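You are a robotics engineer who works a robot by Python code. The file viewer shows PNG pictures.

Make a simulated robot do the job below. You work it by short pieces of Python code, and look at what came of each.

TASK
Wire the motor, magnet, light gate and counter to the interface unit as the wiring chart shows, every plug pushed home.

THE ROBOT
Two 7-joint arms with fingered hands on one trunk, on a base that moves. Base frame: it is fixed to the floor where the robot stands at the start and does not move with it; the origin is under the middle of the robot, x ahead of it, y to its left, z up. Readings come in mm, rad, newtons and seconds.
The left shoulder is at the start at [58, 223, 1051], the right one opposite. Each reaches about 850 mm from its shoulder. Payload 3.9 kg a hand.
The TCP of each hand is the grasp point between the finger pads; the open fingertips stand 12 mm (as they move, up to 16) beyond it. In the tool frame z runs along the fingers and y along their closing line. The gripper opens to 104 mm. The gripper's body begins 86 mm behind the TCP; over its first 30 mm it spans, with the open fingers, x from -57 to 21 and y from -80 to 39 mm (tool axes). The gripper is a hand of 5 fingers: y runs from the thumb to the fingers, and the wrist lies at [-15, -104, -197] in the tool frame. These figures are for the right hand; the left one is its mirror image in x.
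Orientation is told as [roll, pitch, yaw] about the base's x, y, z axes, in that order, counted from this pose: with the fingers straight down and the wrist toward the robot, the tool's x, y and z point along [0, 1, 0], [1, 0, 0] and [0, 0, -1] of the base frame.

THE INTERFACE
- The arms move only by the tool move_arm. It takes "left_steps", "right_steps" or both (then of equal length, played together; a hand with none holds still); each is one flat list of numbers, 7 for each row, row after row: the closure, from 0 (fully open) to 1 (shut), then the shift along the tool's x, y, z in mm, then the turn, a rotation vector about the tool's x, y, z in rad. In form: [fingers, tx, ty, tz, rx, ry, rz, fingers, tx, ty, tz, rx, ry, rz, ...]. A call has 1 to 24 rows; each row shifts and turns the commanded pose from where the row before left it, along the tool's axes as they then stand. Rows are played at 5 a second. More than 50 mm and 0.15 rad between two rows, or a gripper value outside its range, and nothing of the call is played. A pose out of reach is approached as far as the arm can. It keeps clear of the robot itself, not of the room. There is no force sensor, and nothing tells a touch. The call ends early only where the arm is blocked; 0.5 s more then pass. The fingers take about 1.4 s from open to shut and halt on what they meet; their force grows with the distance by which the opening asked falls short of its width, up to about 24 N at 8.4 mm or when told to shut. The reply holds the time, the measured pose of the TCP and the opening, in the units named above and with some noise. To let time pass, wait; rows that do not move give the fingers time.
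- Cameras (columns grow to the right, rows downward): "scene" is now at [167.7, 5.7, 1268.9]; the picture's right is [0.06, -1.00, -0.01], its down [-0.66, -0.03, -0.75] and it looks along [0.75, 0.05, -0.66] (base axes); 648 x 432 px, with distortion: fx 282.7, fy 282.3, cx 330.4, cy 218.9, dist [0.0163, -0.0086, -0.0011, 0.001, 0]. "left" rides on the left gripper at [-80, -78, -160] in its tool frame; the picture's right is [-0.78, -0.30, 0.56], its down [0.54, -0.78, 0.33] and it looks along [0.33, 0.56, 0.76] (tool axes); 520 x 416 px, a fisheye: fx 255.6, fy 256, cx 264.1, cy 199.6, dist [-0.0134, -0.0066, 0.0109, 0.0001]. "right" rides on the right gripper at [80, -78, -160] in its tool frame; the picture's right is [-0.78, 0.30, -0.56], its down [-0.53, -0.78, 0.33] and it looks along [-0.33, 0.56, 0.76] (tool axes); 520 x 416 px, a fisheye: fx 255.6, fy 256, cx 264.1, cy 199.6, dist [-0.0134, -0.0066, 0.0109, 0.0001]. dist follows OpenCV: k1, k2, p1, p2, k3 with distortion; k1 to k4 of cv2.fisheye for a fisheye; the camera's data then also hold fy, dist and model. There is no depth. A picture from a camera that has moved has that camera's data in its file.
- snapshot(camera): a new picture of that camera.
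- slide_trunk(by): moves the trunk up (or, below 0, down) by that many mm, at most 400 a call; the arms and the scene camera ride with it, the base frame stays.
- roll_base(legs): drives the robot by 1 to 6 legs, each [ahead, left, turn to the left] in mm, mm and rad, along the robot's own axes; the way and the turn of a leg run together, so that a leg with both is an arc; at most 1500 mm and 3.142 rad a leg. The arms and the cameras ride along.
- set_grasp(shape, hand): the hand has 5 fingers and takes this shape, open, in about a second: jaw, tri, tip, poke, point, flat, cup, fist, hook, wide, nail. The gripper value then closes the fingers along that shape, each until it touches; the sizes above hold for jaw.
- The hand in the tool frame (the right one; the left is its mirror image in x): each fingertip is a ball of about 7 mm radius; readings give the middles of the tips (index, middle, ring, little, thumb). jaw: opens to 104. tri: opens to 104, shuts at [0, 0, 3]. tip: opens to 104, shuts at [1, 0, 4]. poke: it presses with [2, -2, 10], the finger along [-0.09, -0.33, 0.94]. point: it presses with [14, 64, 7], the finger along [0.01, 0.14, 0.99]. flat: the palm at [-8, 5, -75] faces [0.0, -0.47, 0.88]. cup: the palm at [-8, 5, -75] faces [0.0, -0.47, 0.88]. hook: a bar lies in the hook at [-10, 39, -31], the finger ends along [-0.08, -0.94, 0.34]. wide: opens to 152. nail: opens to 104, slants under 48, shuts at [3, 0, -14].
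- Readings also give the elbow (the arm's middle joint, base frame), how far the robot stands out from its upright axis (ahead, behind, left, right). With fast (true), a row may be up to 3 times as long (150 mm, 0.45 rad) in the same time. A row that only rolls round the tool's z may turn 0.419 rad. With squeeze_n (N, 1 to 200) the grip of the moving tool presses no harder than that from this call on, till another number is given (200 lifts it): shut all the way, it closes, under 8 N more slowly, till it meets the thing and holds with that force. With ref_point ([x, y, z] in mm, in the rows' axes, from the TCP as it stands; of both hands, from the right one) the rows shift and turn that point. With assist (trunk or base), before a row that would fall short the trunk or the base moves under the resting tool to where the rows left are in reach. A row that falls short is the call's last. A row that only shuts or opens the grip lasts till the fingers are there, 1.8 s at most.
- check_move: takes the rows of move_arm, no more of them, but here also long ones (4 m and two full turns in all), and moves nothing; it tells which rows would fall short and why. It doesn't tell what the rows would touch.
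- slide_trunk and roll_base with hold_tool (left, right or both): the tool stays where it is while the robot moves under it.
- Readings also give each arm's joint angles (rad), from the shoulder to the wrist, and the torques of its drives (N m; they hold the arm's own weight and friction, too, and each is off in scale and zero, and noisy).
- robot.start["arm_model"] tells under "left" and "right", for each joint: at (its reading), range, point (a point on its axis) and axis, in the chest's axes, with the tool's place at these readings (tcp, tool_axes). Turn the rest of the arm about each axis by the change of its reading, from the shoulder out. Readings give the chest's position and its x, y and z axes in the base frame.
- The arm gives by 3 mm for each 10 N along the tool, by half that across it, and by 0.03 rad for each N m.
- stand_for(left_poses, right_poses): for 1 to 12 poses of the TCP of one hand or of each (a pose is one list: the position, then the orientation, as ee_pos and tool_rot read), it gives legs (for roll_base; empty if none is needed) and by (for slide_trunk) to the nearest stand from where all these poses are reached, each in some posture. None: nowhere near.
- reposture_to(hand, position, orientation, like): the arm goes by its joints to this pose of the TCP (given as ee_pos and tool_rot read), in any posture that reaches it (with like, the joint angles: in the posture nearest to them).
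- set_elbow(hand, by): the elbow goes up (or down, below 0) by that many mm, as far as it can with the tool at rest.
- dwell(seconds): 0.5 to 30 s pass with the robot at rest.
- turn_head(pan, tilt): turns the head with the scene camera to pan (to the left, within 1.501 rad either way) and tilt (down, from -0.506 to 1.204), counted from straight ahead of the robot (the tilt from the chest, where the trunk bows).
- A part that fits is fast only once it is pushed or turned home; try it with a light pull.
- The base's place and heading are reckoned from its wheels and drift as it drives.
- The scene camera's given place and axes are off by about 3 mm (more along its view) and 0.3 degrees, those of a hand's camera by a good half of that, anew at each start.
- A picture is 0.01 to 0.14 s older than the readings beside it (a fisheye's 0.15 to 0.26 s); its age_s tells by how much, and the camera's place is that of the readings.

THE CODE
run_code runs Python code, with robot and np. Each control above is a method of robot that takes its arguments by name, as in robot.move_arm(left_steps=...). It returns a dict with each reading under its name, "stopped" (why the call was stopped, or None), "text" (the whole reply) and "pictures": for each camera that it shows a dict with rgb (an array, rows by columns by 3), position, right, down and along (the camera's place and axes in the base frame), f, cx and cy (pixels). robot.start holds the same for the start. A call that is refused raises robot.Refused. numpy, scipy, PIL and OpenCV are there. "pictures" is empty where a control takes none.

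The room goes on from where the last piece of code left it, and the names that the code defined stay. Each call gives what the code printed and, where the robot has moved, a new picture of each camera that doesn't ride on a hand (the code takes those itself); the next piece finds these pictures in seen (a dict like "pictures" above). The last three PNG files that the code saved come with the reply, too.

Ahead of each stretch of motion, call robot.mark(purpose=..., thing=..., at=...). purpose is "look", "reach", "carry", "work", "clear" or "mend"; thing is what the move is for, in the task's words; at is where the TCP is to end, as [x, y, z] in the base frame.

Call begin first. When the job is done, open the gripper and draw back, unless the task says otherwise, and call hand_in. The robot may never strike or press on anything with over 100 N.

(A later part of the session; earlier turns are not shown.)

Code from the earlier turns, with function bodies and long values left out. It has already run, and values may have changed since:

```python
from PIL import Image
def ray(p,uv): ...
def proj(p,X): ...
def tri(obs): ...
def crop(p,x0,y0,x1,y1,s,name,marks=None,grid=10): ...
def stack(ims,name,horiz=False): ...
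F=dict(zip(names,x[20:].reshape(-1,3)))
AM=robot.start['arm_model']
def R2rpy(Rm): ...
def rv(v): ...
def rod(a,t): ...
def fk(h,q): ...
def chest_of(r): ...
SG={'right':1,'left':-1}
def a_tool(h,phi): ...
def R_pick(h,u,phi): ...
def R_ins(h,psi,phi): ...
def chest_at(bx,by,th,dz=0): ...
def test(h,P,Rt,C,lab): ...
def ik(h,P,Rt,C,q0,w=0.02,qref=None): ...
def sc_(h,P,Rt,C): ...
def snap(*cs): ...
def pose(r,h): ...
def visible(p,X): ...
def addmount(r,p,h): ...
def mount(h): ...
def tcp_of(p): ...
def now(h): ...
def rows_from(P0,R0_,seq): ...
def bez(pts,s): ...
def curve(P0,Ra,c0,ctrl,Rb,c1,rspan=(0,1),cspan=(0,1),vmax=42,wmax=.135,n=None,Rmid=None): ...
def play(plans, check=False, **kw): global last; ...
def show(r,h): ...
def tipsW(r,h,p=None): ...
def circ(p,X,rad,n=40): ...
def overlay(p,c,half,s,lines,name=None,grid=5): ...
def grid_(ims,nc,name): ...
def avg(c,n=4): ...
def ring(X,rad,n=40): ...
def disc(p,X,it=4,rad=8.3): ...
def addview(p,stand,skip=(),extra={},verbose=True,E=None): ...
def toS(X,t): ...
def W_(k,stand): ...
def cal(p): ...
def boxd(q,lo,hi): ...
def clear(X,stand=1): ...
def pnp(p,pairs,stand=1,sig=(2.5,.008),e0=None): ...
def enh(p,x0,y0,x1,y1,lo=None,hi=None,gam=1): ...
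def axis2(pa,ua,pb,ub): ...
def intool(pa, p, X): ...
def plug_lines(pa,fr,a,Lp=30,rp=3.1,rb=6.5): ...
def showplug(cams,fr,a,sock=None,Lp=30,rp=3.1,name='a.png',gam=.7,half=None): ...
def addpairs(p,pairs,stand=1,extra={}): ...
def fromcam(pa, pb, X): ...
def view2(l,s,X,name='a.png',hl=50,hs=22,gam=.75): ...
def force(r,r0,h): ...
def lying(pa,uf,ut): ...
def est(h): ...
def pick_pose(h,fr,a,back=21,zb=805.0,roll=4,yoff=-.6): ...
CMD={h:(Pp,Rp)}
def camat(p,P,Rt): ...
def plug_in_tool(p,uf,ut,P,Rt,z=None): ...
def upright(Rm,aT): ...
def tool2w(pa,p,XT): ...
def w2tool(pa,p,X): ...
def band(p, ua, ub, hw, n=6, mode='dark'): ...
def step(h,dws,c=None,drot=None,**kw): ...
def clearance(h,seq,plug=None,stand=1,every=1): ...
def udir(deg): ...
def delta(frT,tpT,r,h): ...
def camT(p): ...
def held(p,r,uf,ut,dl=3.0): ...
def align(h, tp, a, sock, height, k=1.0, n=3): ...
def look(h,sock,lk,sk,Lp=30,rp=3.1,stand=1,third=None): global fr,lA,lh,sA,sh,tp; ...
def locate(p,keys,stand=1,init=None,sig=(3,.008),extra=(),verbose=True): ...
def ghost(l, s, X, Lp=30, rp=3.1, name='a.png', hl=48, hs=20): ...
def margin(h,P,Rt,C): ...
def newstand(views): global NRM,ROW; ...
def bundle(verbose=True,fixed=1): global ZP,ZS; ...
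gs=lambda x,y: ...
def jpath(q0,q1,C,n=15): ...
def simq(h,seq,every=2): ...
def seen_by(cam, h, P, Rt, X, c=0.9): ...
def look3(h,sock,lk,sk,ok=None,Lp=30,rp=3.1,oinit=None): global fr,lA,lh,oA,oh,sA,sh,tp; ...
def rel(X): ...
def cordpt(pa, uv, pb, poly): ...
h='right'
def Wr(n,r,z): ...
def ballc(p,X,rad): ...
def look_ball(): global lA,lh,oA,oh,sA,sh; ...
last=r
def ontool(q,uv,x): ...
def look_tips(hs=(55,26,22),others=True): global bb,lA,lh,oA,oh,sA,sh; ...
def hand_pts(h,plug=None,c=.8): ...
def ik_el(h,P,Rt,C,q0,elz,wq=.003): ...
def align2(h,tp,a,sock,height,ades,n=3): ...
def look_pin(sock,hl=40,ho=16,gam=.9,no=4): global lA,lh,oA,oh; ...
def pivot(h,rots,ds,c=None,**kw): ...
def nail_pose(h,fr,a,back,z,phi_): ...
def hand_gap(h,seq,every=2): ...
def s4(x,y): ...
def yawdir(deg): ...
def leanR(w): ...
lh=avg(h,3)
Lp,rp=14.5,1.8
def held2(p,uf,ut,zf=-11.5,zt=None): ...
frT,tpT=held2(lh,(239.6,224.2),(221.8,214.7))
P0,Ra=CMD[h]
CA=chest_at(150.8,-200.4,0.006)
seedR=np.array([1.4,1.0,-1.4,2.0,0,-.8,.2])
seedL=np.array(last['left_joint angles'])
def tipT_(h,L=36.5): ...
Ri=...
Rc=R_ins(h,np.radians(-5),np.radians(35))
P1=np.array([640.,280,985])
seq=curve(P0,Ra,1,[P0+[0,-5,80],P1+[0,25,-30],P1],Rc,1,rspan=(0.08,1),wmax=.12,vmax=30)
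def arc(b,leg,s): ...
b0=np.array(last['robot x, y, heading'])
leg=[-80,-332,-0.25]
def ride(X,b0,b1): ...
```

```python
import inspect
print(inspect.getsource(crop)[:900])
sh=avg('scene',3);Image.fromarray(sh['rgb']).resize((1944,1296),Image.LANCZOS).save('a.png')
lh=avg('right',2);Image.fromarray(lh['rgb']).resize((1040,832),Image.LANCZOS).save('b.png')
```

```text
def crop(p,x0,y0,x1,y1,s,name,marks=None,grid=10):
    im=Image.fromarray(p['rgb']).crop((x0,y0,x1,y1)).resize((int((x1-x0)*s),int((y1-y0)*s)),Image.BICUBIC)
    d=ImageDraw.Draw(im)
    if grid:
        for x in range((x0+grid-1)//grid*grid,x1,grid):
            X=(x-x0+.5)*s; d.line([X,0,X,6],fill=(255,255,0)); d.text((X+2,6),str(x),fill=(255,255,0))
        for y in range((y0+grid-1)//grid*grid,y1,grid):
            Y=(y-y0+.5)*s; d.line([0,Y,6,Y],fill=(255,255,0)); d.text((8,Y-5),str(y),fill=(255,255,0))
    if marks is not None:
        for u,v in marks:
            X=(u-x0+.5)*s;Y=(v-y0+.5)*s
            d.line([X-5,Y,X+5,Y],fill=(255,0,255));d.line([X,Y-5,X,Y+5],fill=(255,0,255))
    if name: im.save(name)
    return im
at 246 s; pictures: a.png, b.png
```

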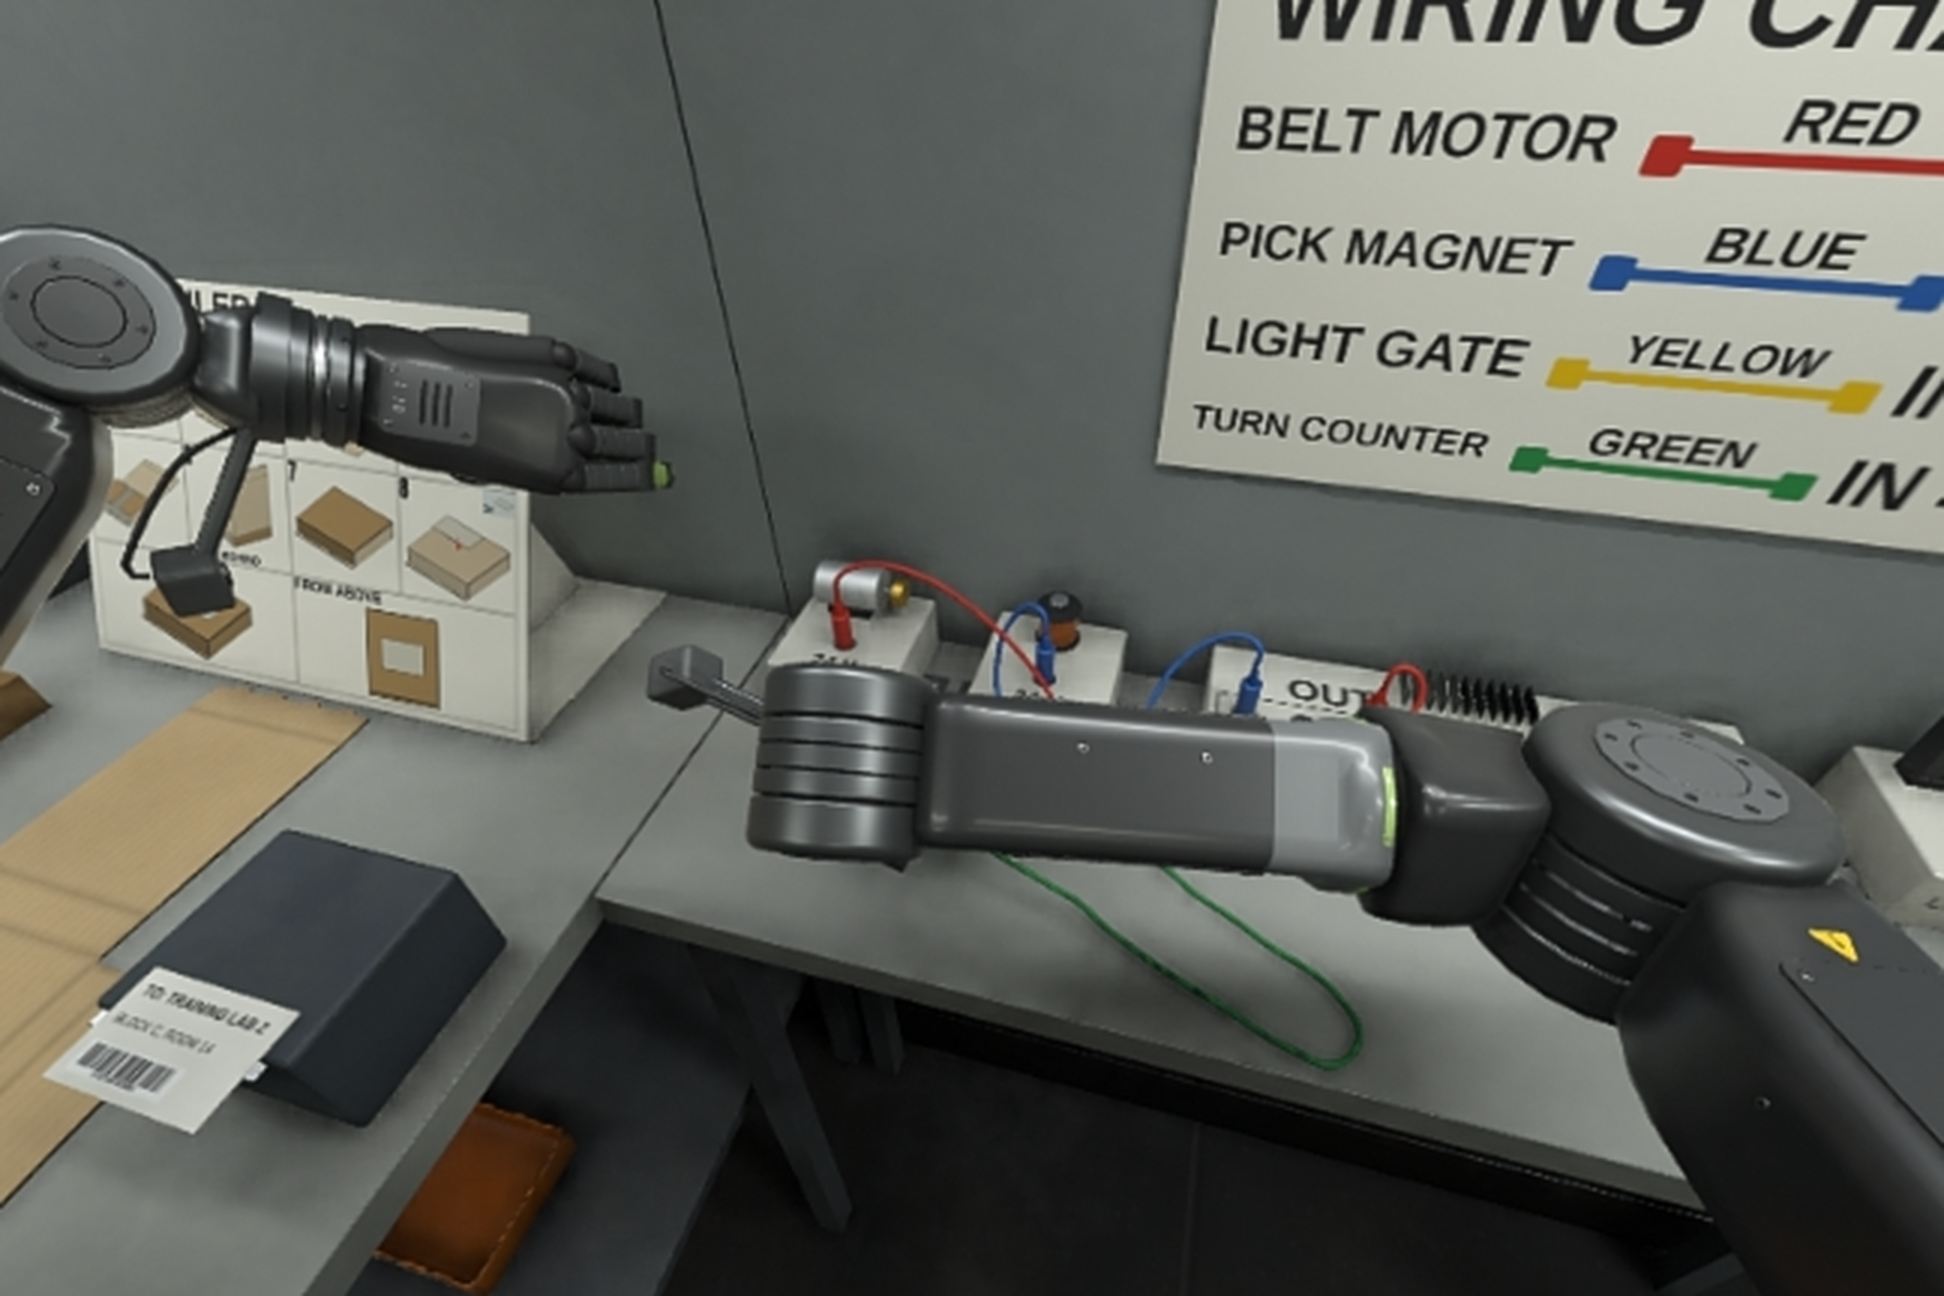

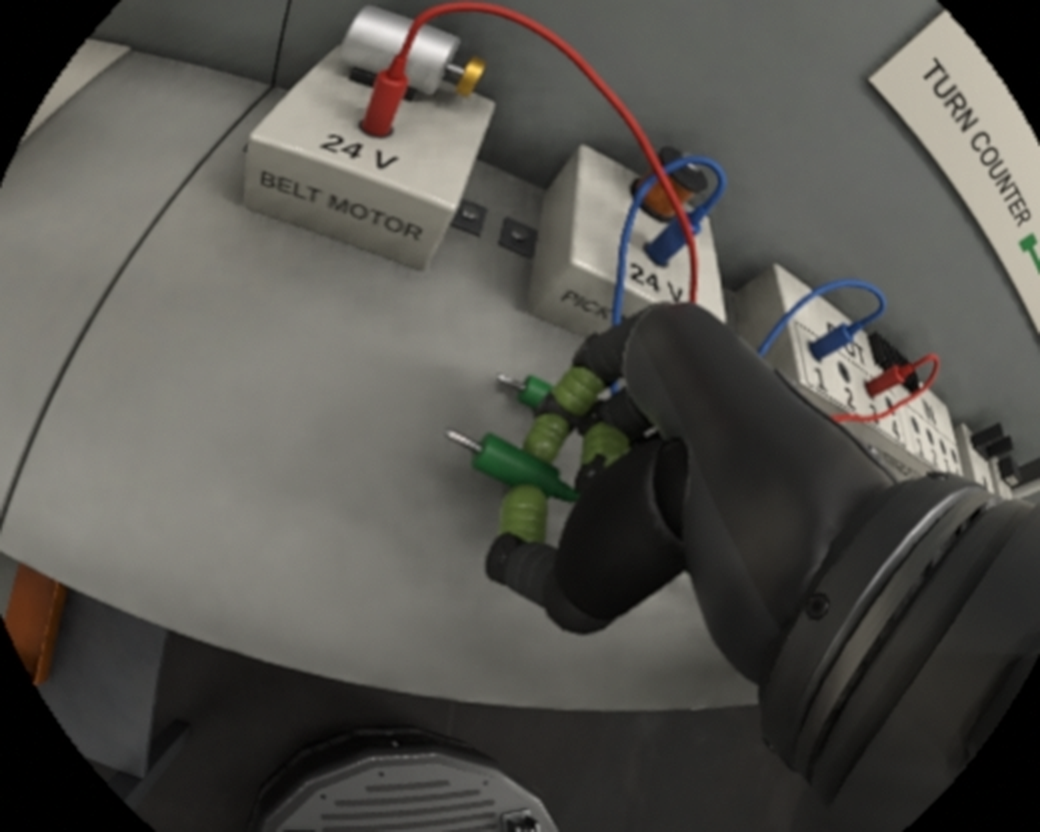

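```python
print(play({h:(P0,Ra,seq)},check=True))
robot.mark(purpose='carry',thing='green plug to the turn counter',at=[828,-425,890])
r=play({h:(P0,Ra,seq)});CMD[h]=seq[-1][:2];show(r,h)
lh=avg('right',2);oh=avg('left',2)
stack([Image.fromarray(lh['rgb']).resize((936,749),Image.LANCZOS),Image.fromarray(oh['rgb']).resize((936,749),Image.LANCZOS)],'b.png',True)
sh=avg('scene',3);crop(sh,230,160,560,400,5,'a.png')
```

```text
every row is in reach
right fingertips at the last pose, as now bent (base frame): [[629.0, 292.0, 994.0], [613.0, 280.0, 1038.0], [622.0, 276.0, 1052.0], [629.0, 275.0, 1063.0], [627.0, 268.0, 996.0]]
t 250.3 right pos [639.5, 279.8, 985.0] rot [-0.607, 0.003, 1.483] w 10.3 tips [4.4, 11.0, -14.2] [3.3, -13.5, -15.7] 
 q [1.986, 0.431, -1.457, 2.075, 1.094, -1.271, 0.326] tau [14.63, -0.19, 7.0, -2.3, -0.76, 0.14, 0.02] el [616.6, -104.0, 1128.5] chest [205.9, 141.7, 1056.9]
at 250 s; pictures: scene, b.png, a.png
```

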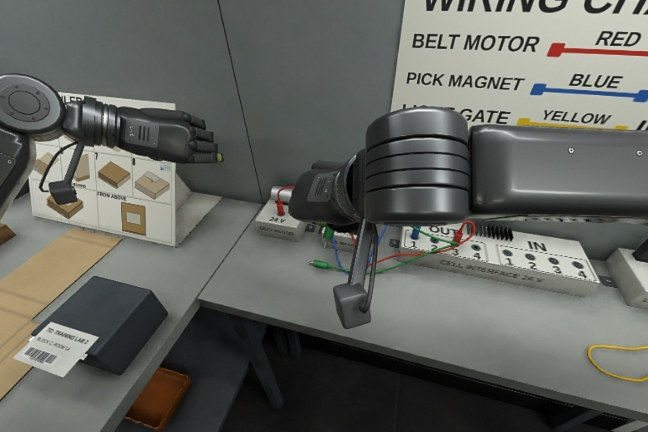

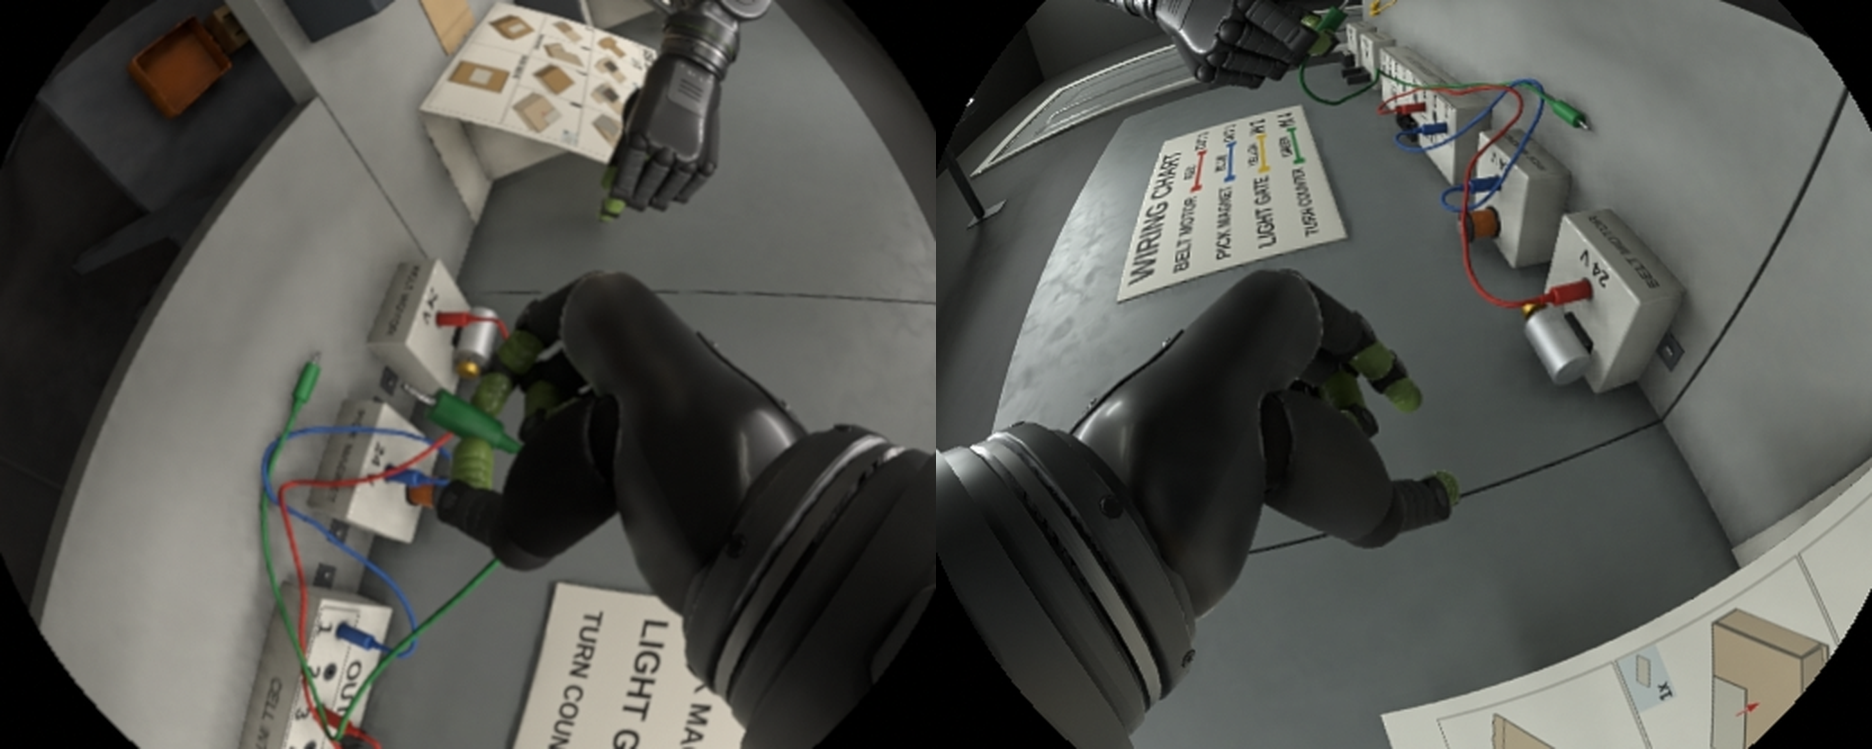

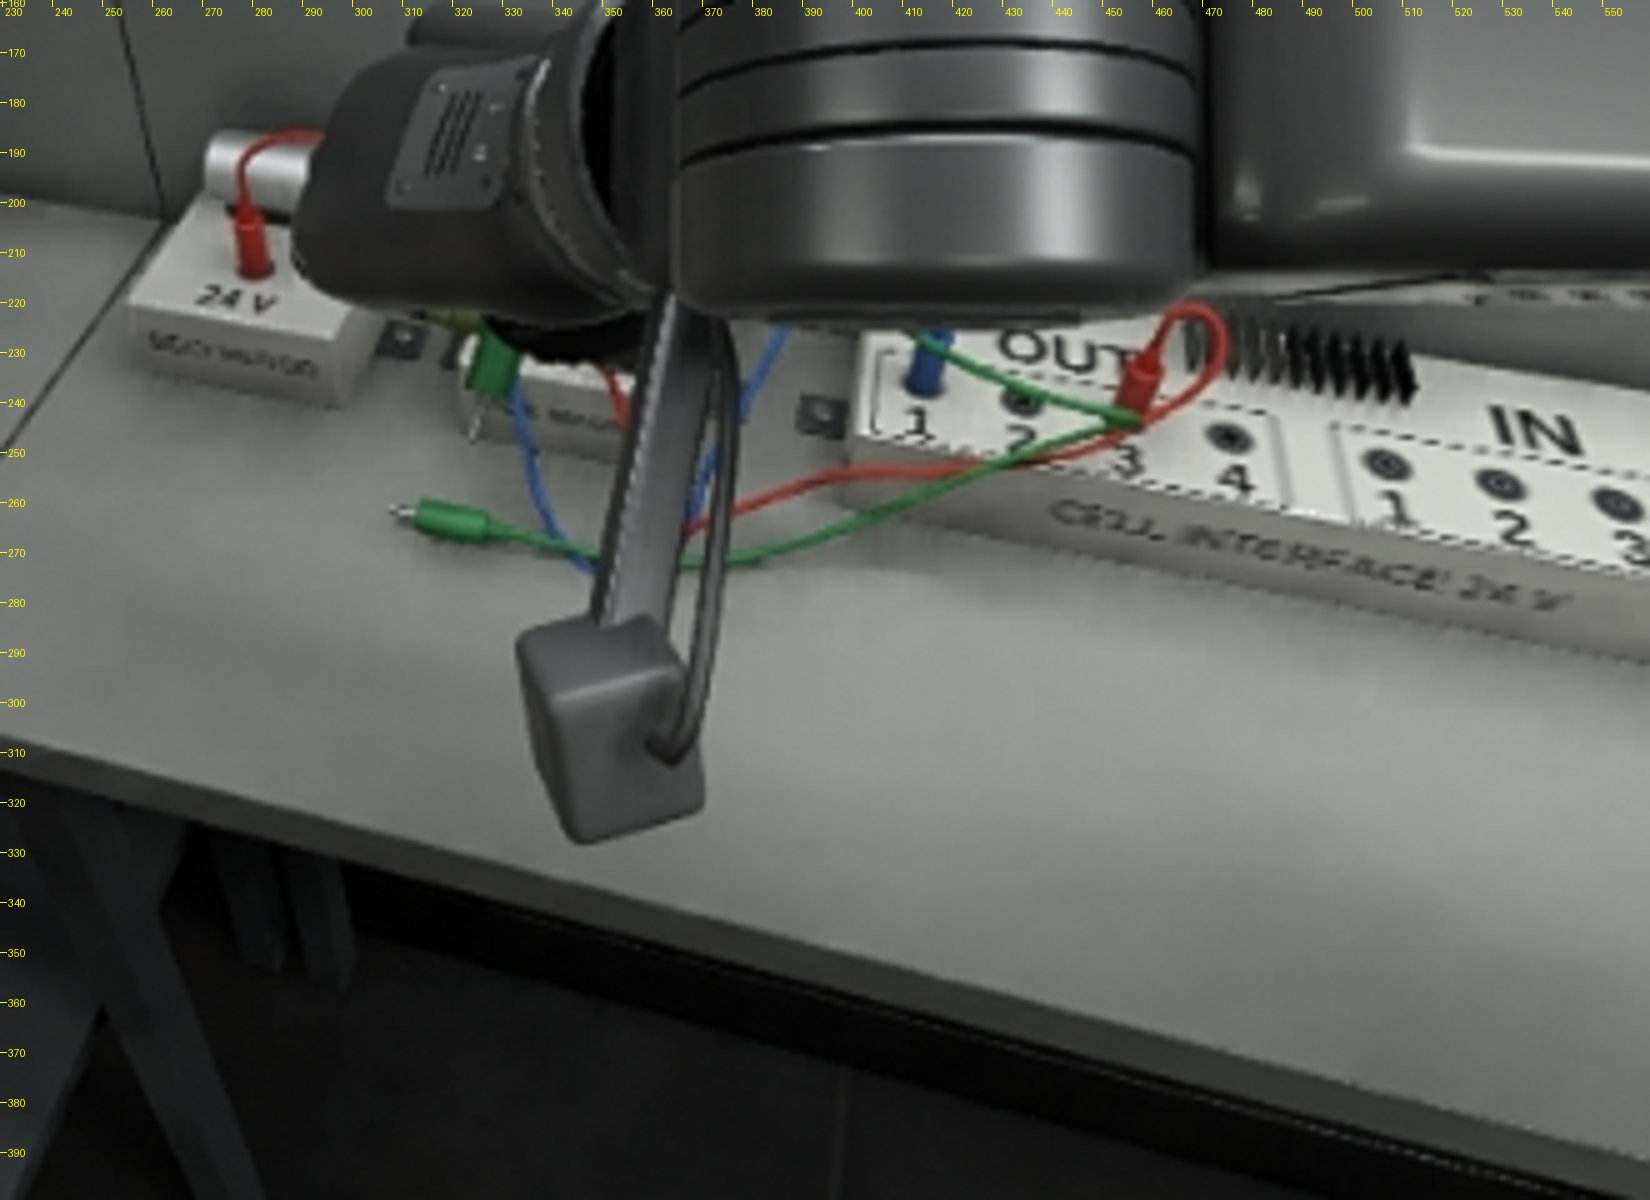

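```python
sA,lA,oA=cal(sh),cal(lh),cal(oh)
X,e=tri([(sA,(457,243)),(lA,(187,410))]);print(X,rel(X),e,proj(oA,X))
crop(oh,190,0,370,110,9,'a.png')
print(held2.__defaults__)
q=camT(lh);c=proj(q,frT+(tpT-frT)*.3)[0];overlay(enh(q,int(c[0])-40,int(c[1])-40,int(c[0])+40,int(c[1])+40,gam=.8),c,40,11,plug_lines(q,frT,(tpT-frT)/np.linalg.norm(tpT-frT),Lp,rp),'b.png')
```

```text
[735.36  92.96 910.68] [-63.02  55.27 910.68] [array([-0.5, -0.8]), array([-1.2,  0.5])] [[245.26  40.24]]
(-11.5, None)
at 250 s; pictures: a.png, b.png
```

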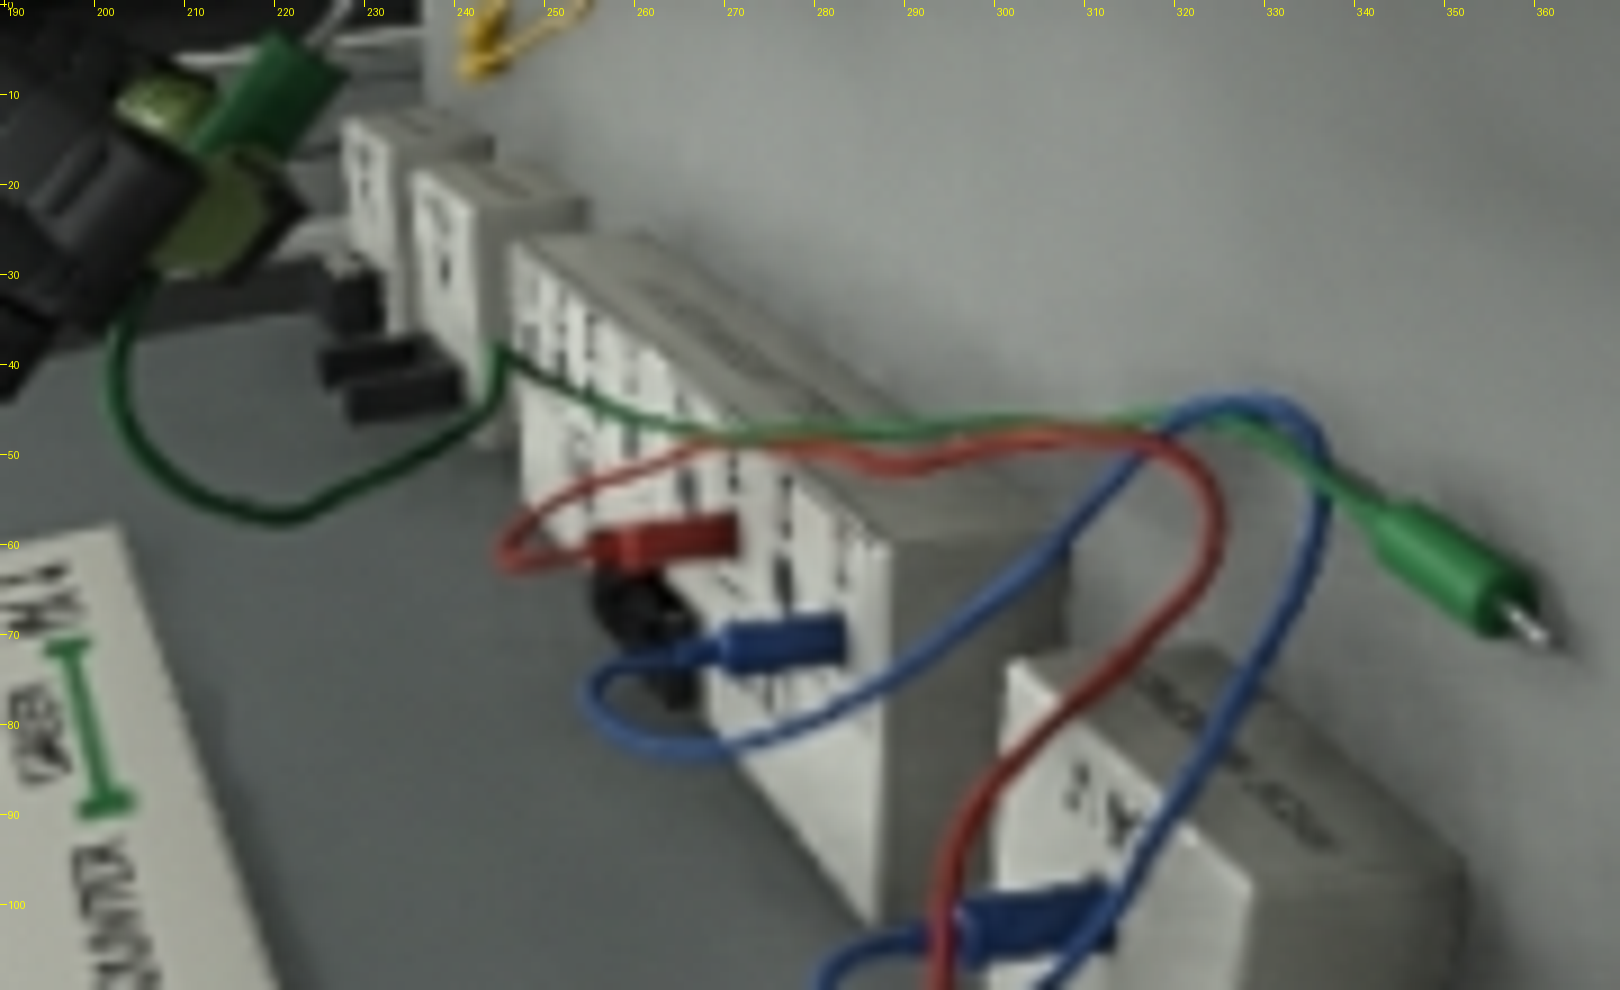

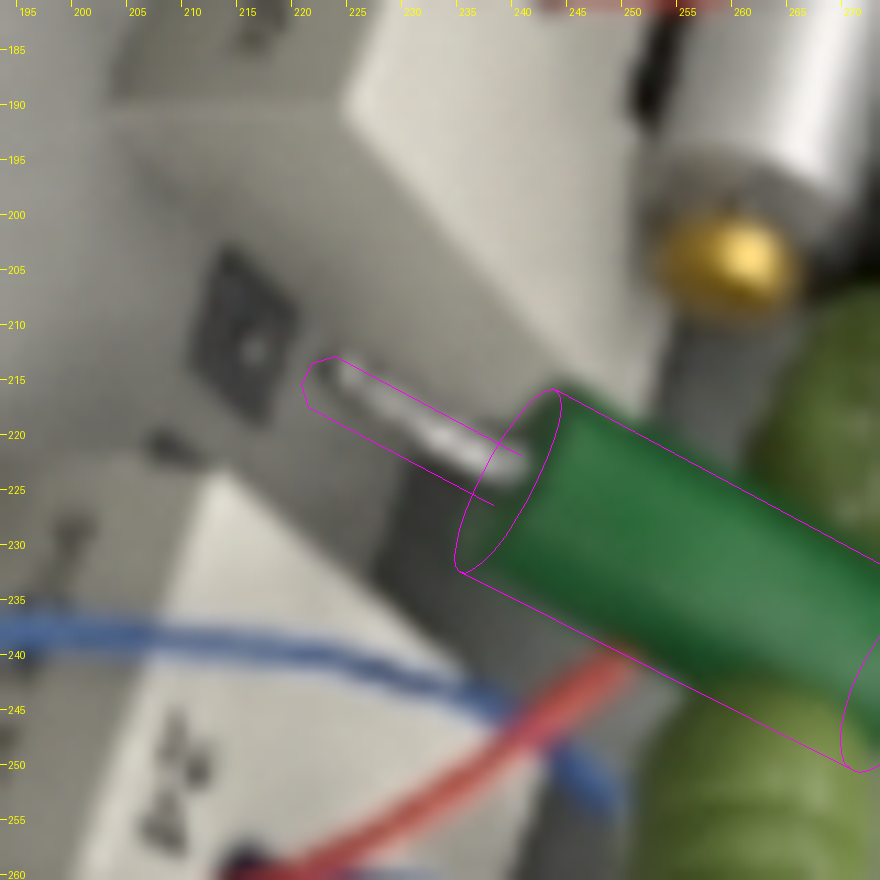

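```python
r=robot.roll_base(legs=[leg]);last=r;print(r['text'][:1500])
r=robot.turn_head(pan=0.22,tilt=0.60);last=r
sh=avg('scene',4);Image.fromarray(sh['rgb']).resize((1944,1296),Image.LANCZOS).save('a.png')
lh=avg('right',2);oh=avg('left',2)
stack([Image.fromarray(lh['rgb']).resize((936,749),Image.LANCZOS),Image.fromarray(oh['rgb']).resize((936,749),Image.LANCZOS)],'b.png',True)
```

```text
time: 253.2
left_ee_pos: [775.7, 61.9, 1009.5]
left_tool_rot: [0.962, 0.005, -1.813]
left_grip_width: 31.2
left_shape: tip
left_fingertips: [[0.7, 22.5, 4.2], [7.4, -4.1, -47.3], [24.7, -6.6, -55.3], [36.1, -7.4, -61.9], [0.2, -22.9, 3.0]]
left_joint angles: [1.306, 0.934, -0.628, 1.522, 1.831, -1.19, -1.738]
left_joint torques: [12.34, 4.71, 3.83, 1.28, 0.52, 1.07, -0.07]
left_elbow: [404.6, 274.4, 987.1]
right_ee_pos: [630.0, -180.1, 984.6]
right_tool_rot: [-0.614, 0.002, 1.231]
right_grip_width: 9.9
right_shape: nail
right_fingertips: [[4.4, 11.0, -14.2], [-9.0, -2.0, -58.7], [-25.2, -5.5, -65.3], [-36.8, -5.7, -70.8], [2.6, -13.3, -15.5]]
right_joint angles: [1.986, 0.431, -1.478, 2.079, 1.08, -1.257, 0.337]
right_joint torques: [14.5, 0.37, 6.41, -1.58, -0.78, 0.12, 0.08]
right_elbow: [509.4, -548.9, 1131.3]
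trunk travel left (down, up): [-178.0, 213.0]
robot x, y, heading: [155.3, -206.8, 0.011]
stands out: [645.0, 422.0, 556.0, 401.0]
chest position: [173.0, -204.4, 1060.1]
chest axes: [[0.9864, 0.0055, -0.1642], [-0.0059, 1.0, -0.0016], [0.1642, 0.0026, 0.9864]]
head pan, tilt: [0.063, 0.553]
at 257 s; pictures: scene, a.png, b.png
```

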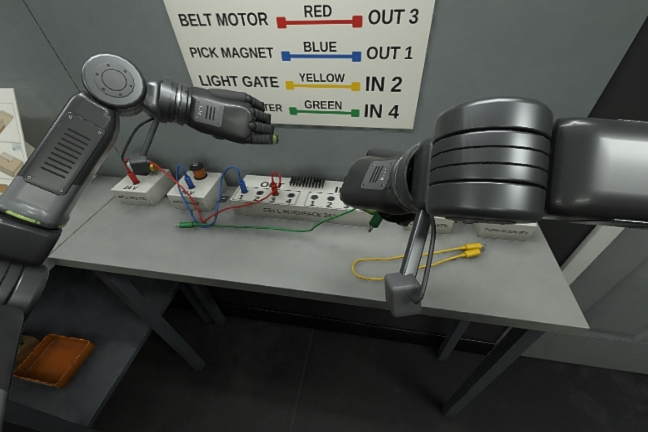

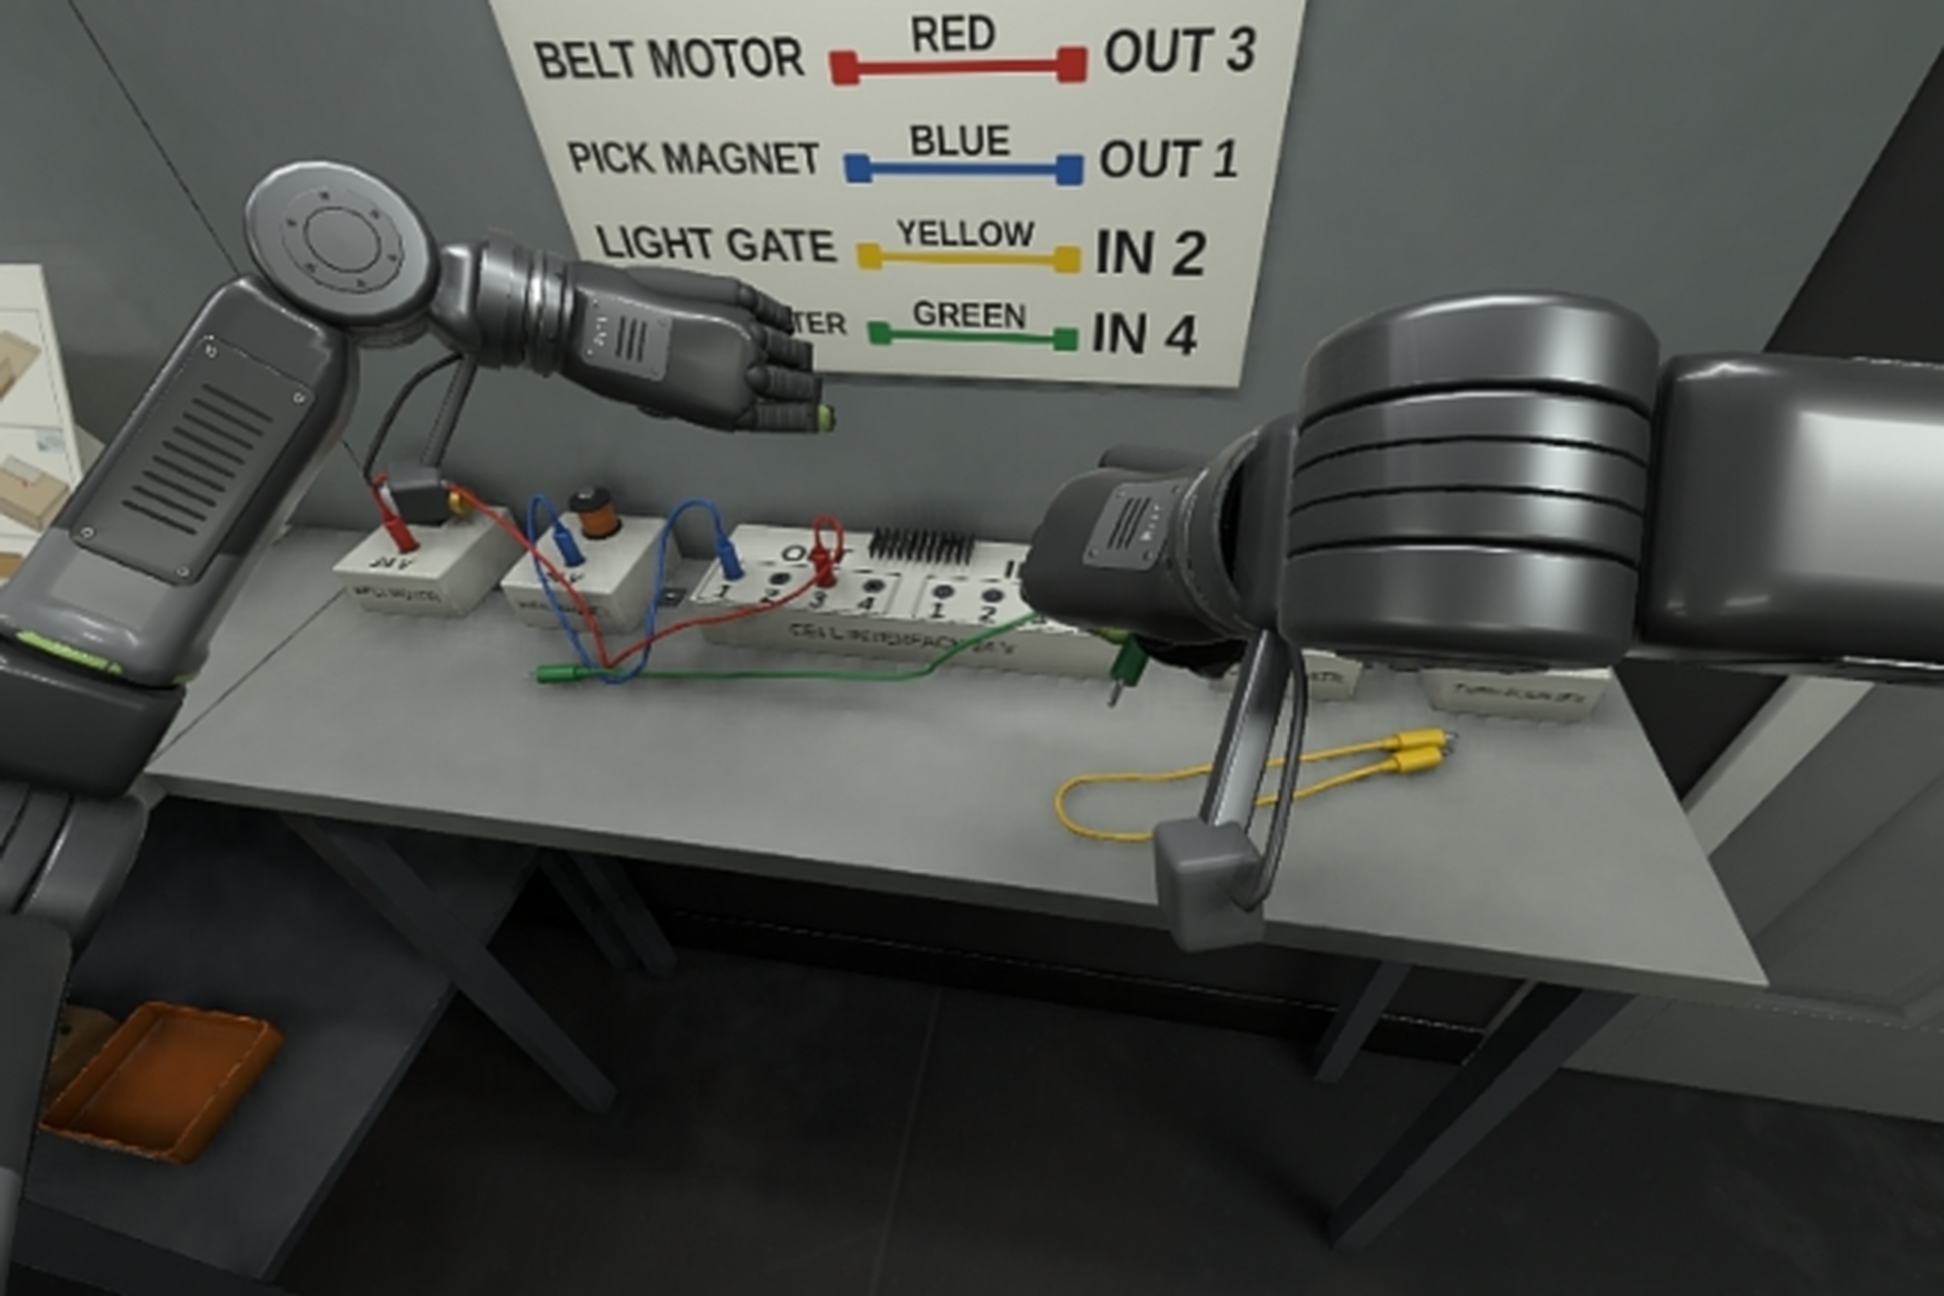

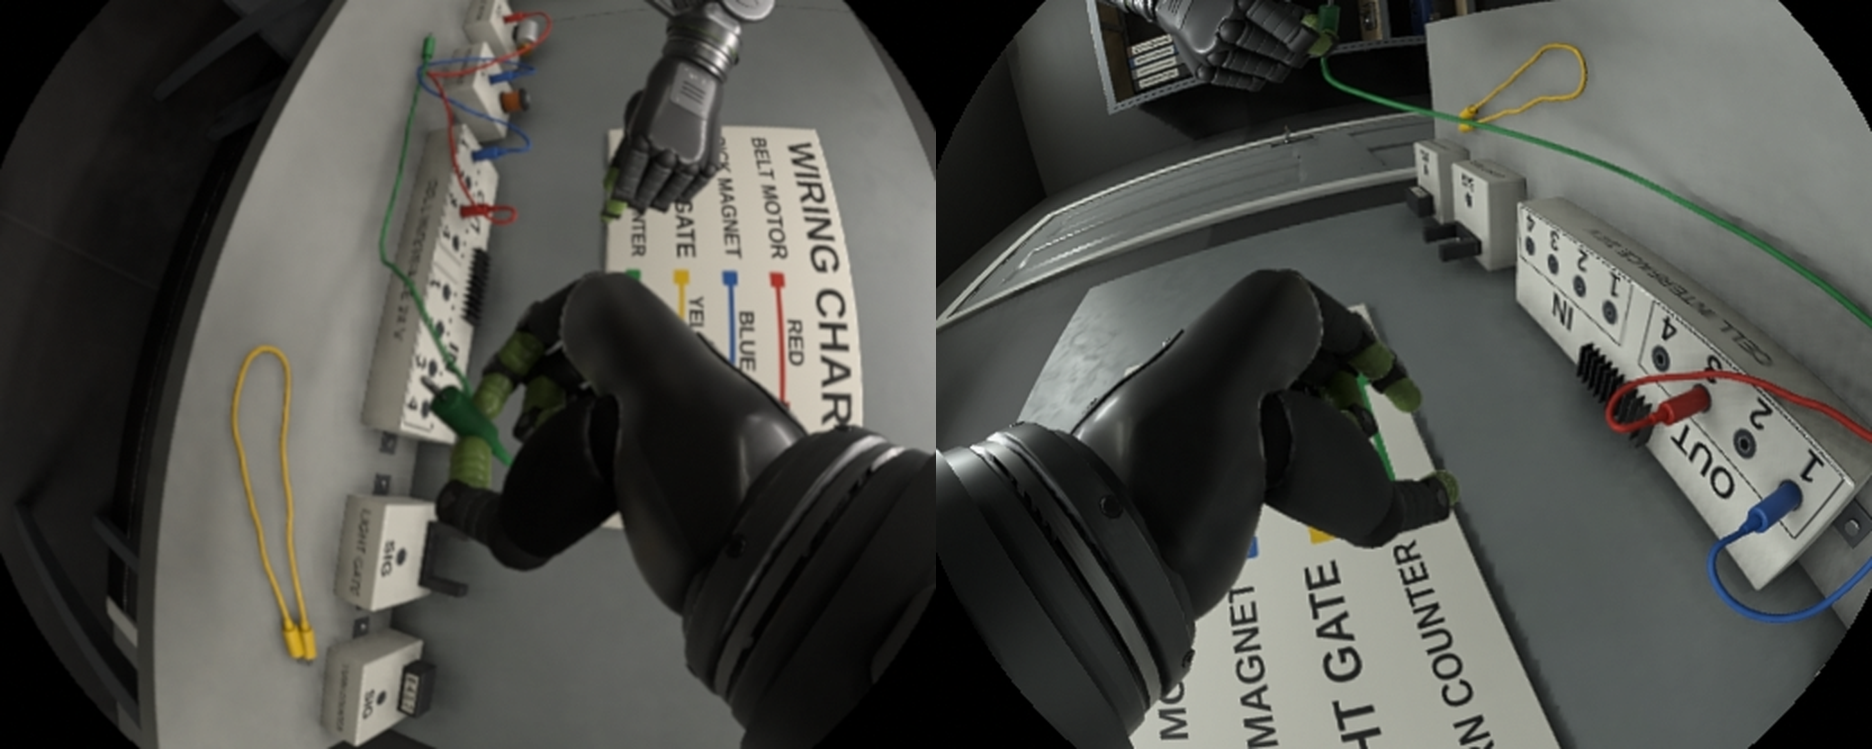

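```python
snap('right');lh=avg('right',4);oh=avg('left',4);sh=avg('scene',5)
a_=crop(sh,240,165,360,225,8,None,marks=proj(cal(sh),[F[k] for k in ['o2','o4','i1','i2']]))
b_=crop(lh,190,120,310,410,3,None,marks=proj(cal(lh),[F[k] for k in ['o4','i1','i2','i3','i4','gate','counter']]))
stack([a_,b_],'a.png',True)
crop(oh,260,70,500,290,5,'b.png',marks=proj(cal(oh),[F[k] for k in ['o2','o4','i1','i2','i3','i4','gate','counter']]))
q=camT(lh);c=proj(q,frT+(tpT-frT)*-.3)[0];overlay(enh(q,int(c[0])-45,int(c[1])-45,int(c[0])+45,int(c[1])+45,gam=.8),c,45,11,plug_lines(q,frT,(tpT-frT)/np.linalg.norm(tpT-frT),Lp,rp),'c.png')
```

```text
at 257 s; pictures: a.png, b.png, c.png
```

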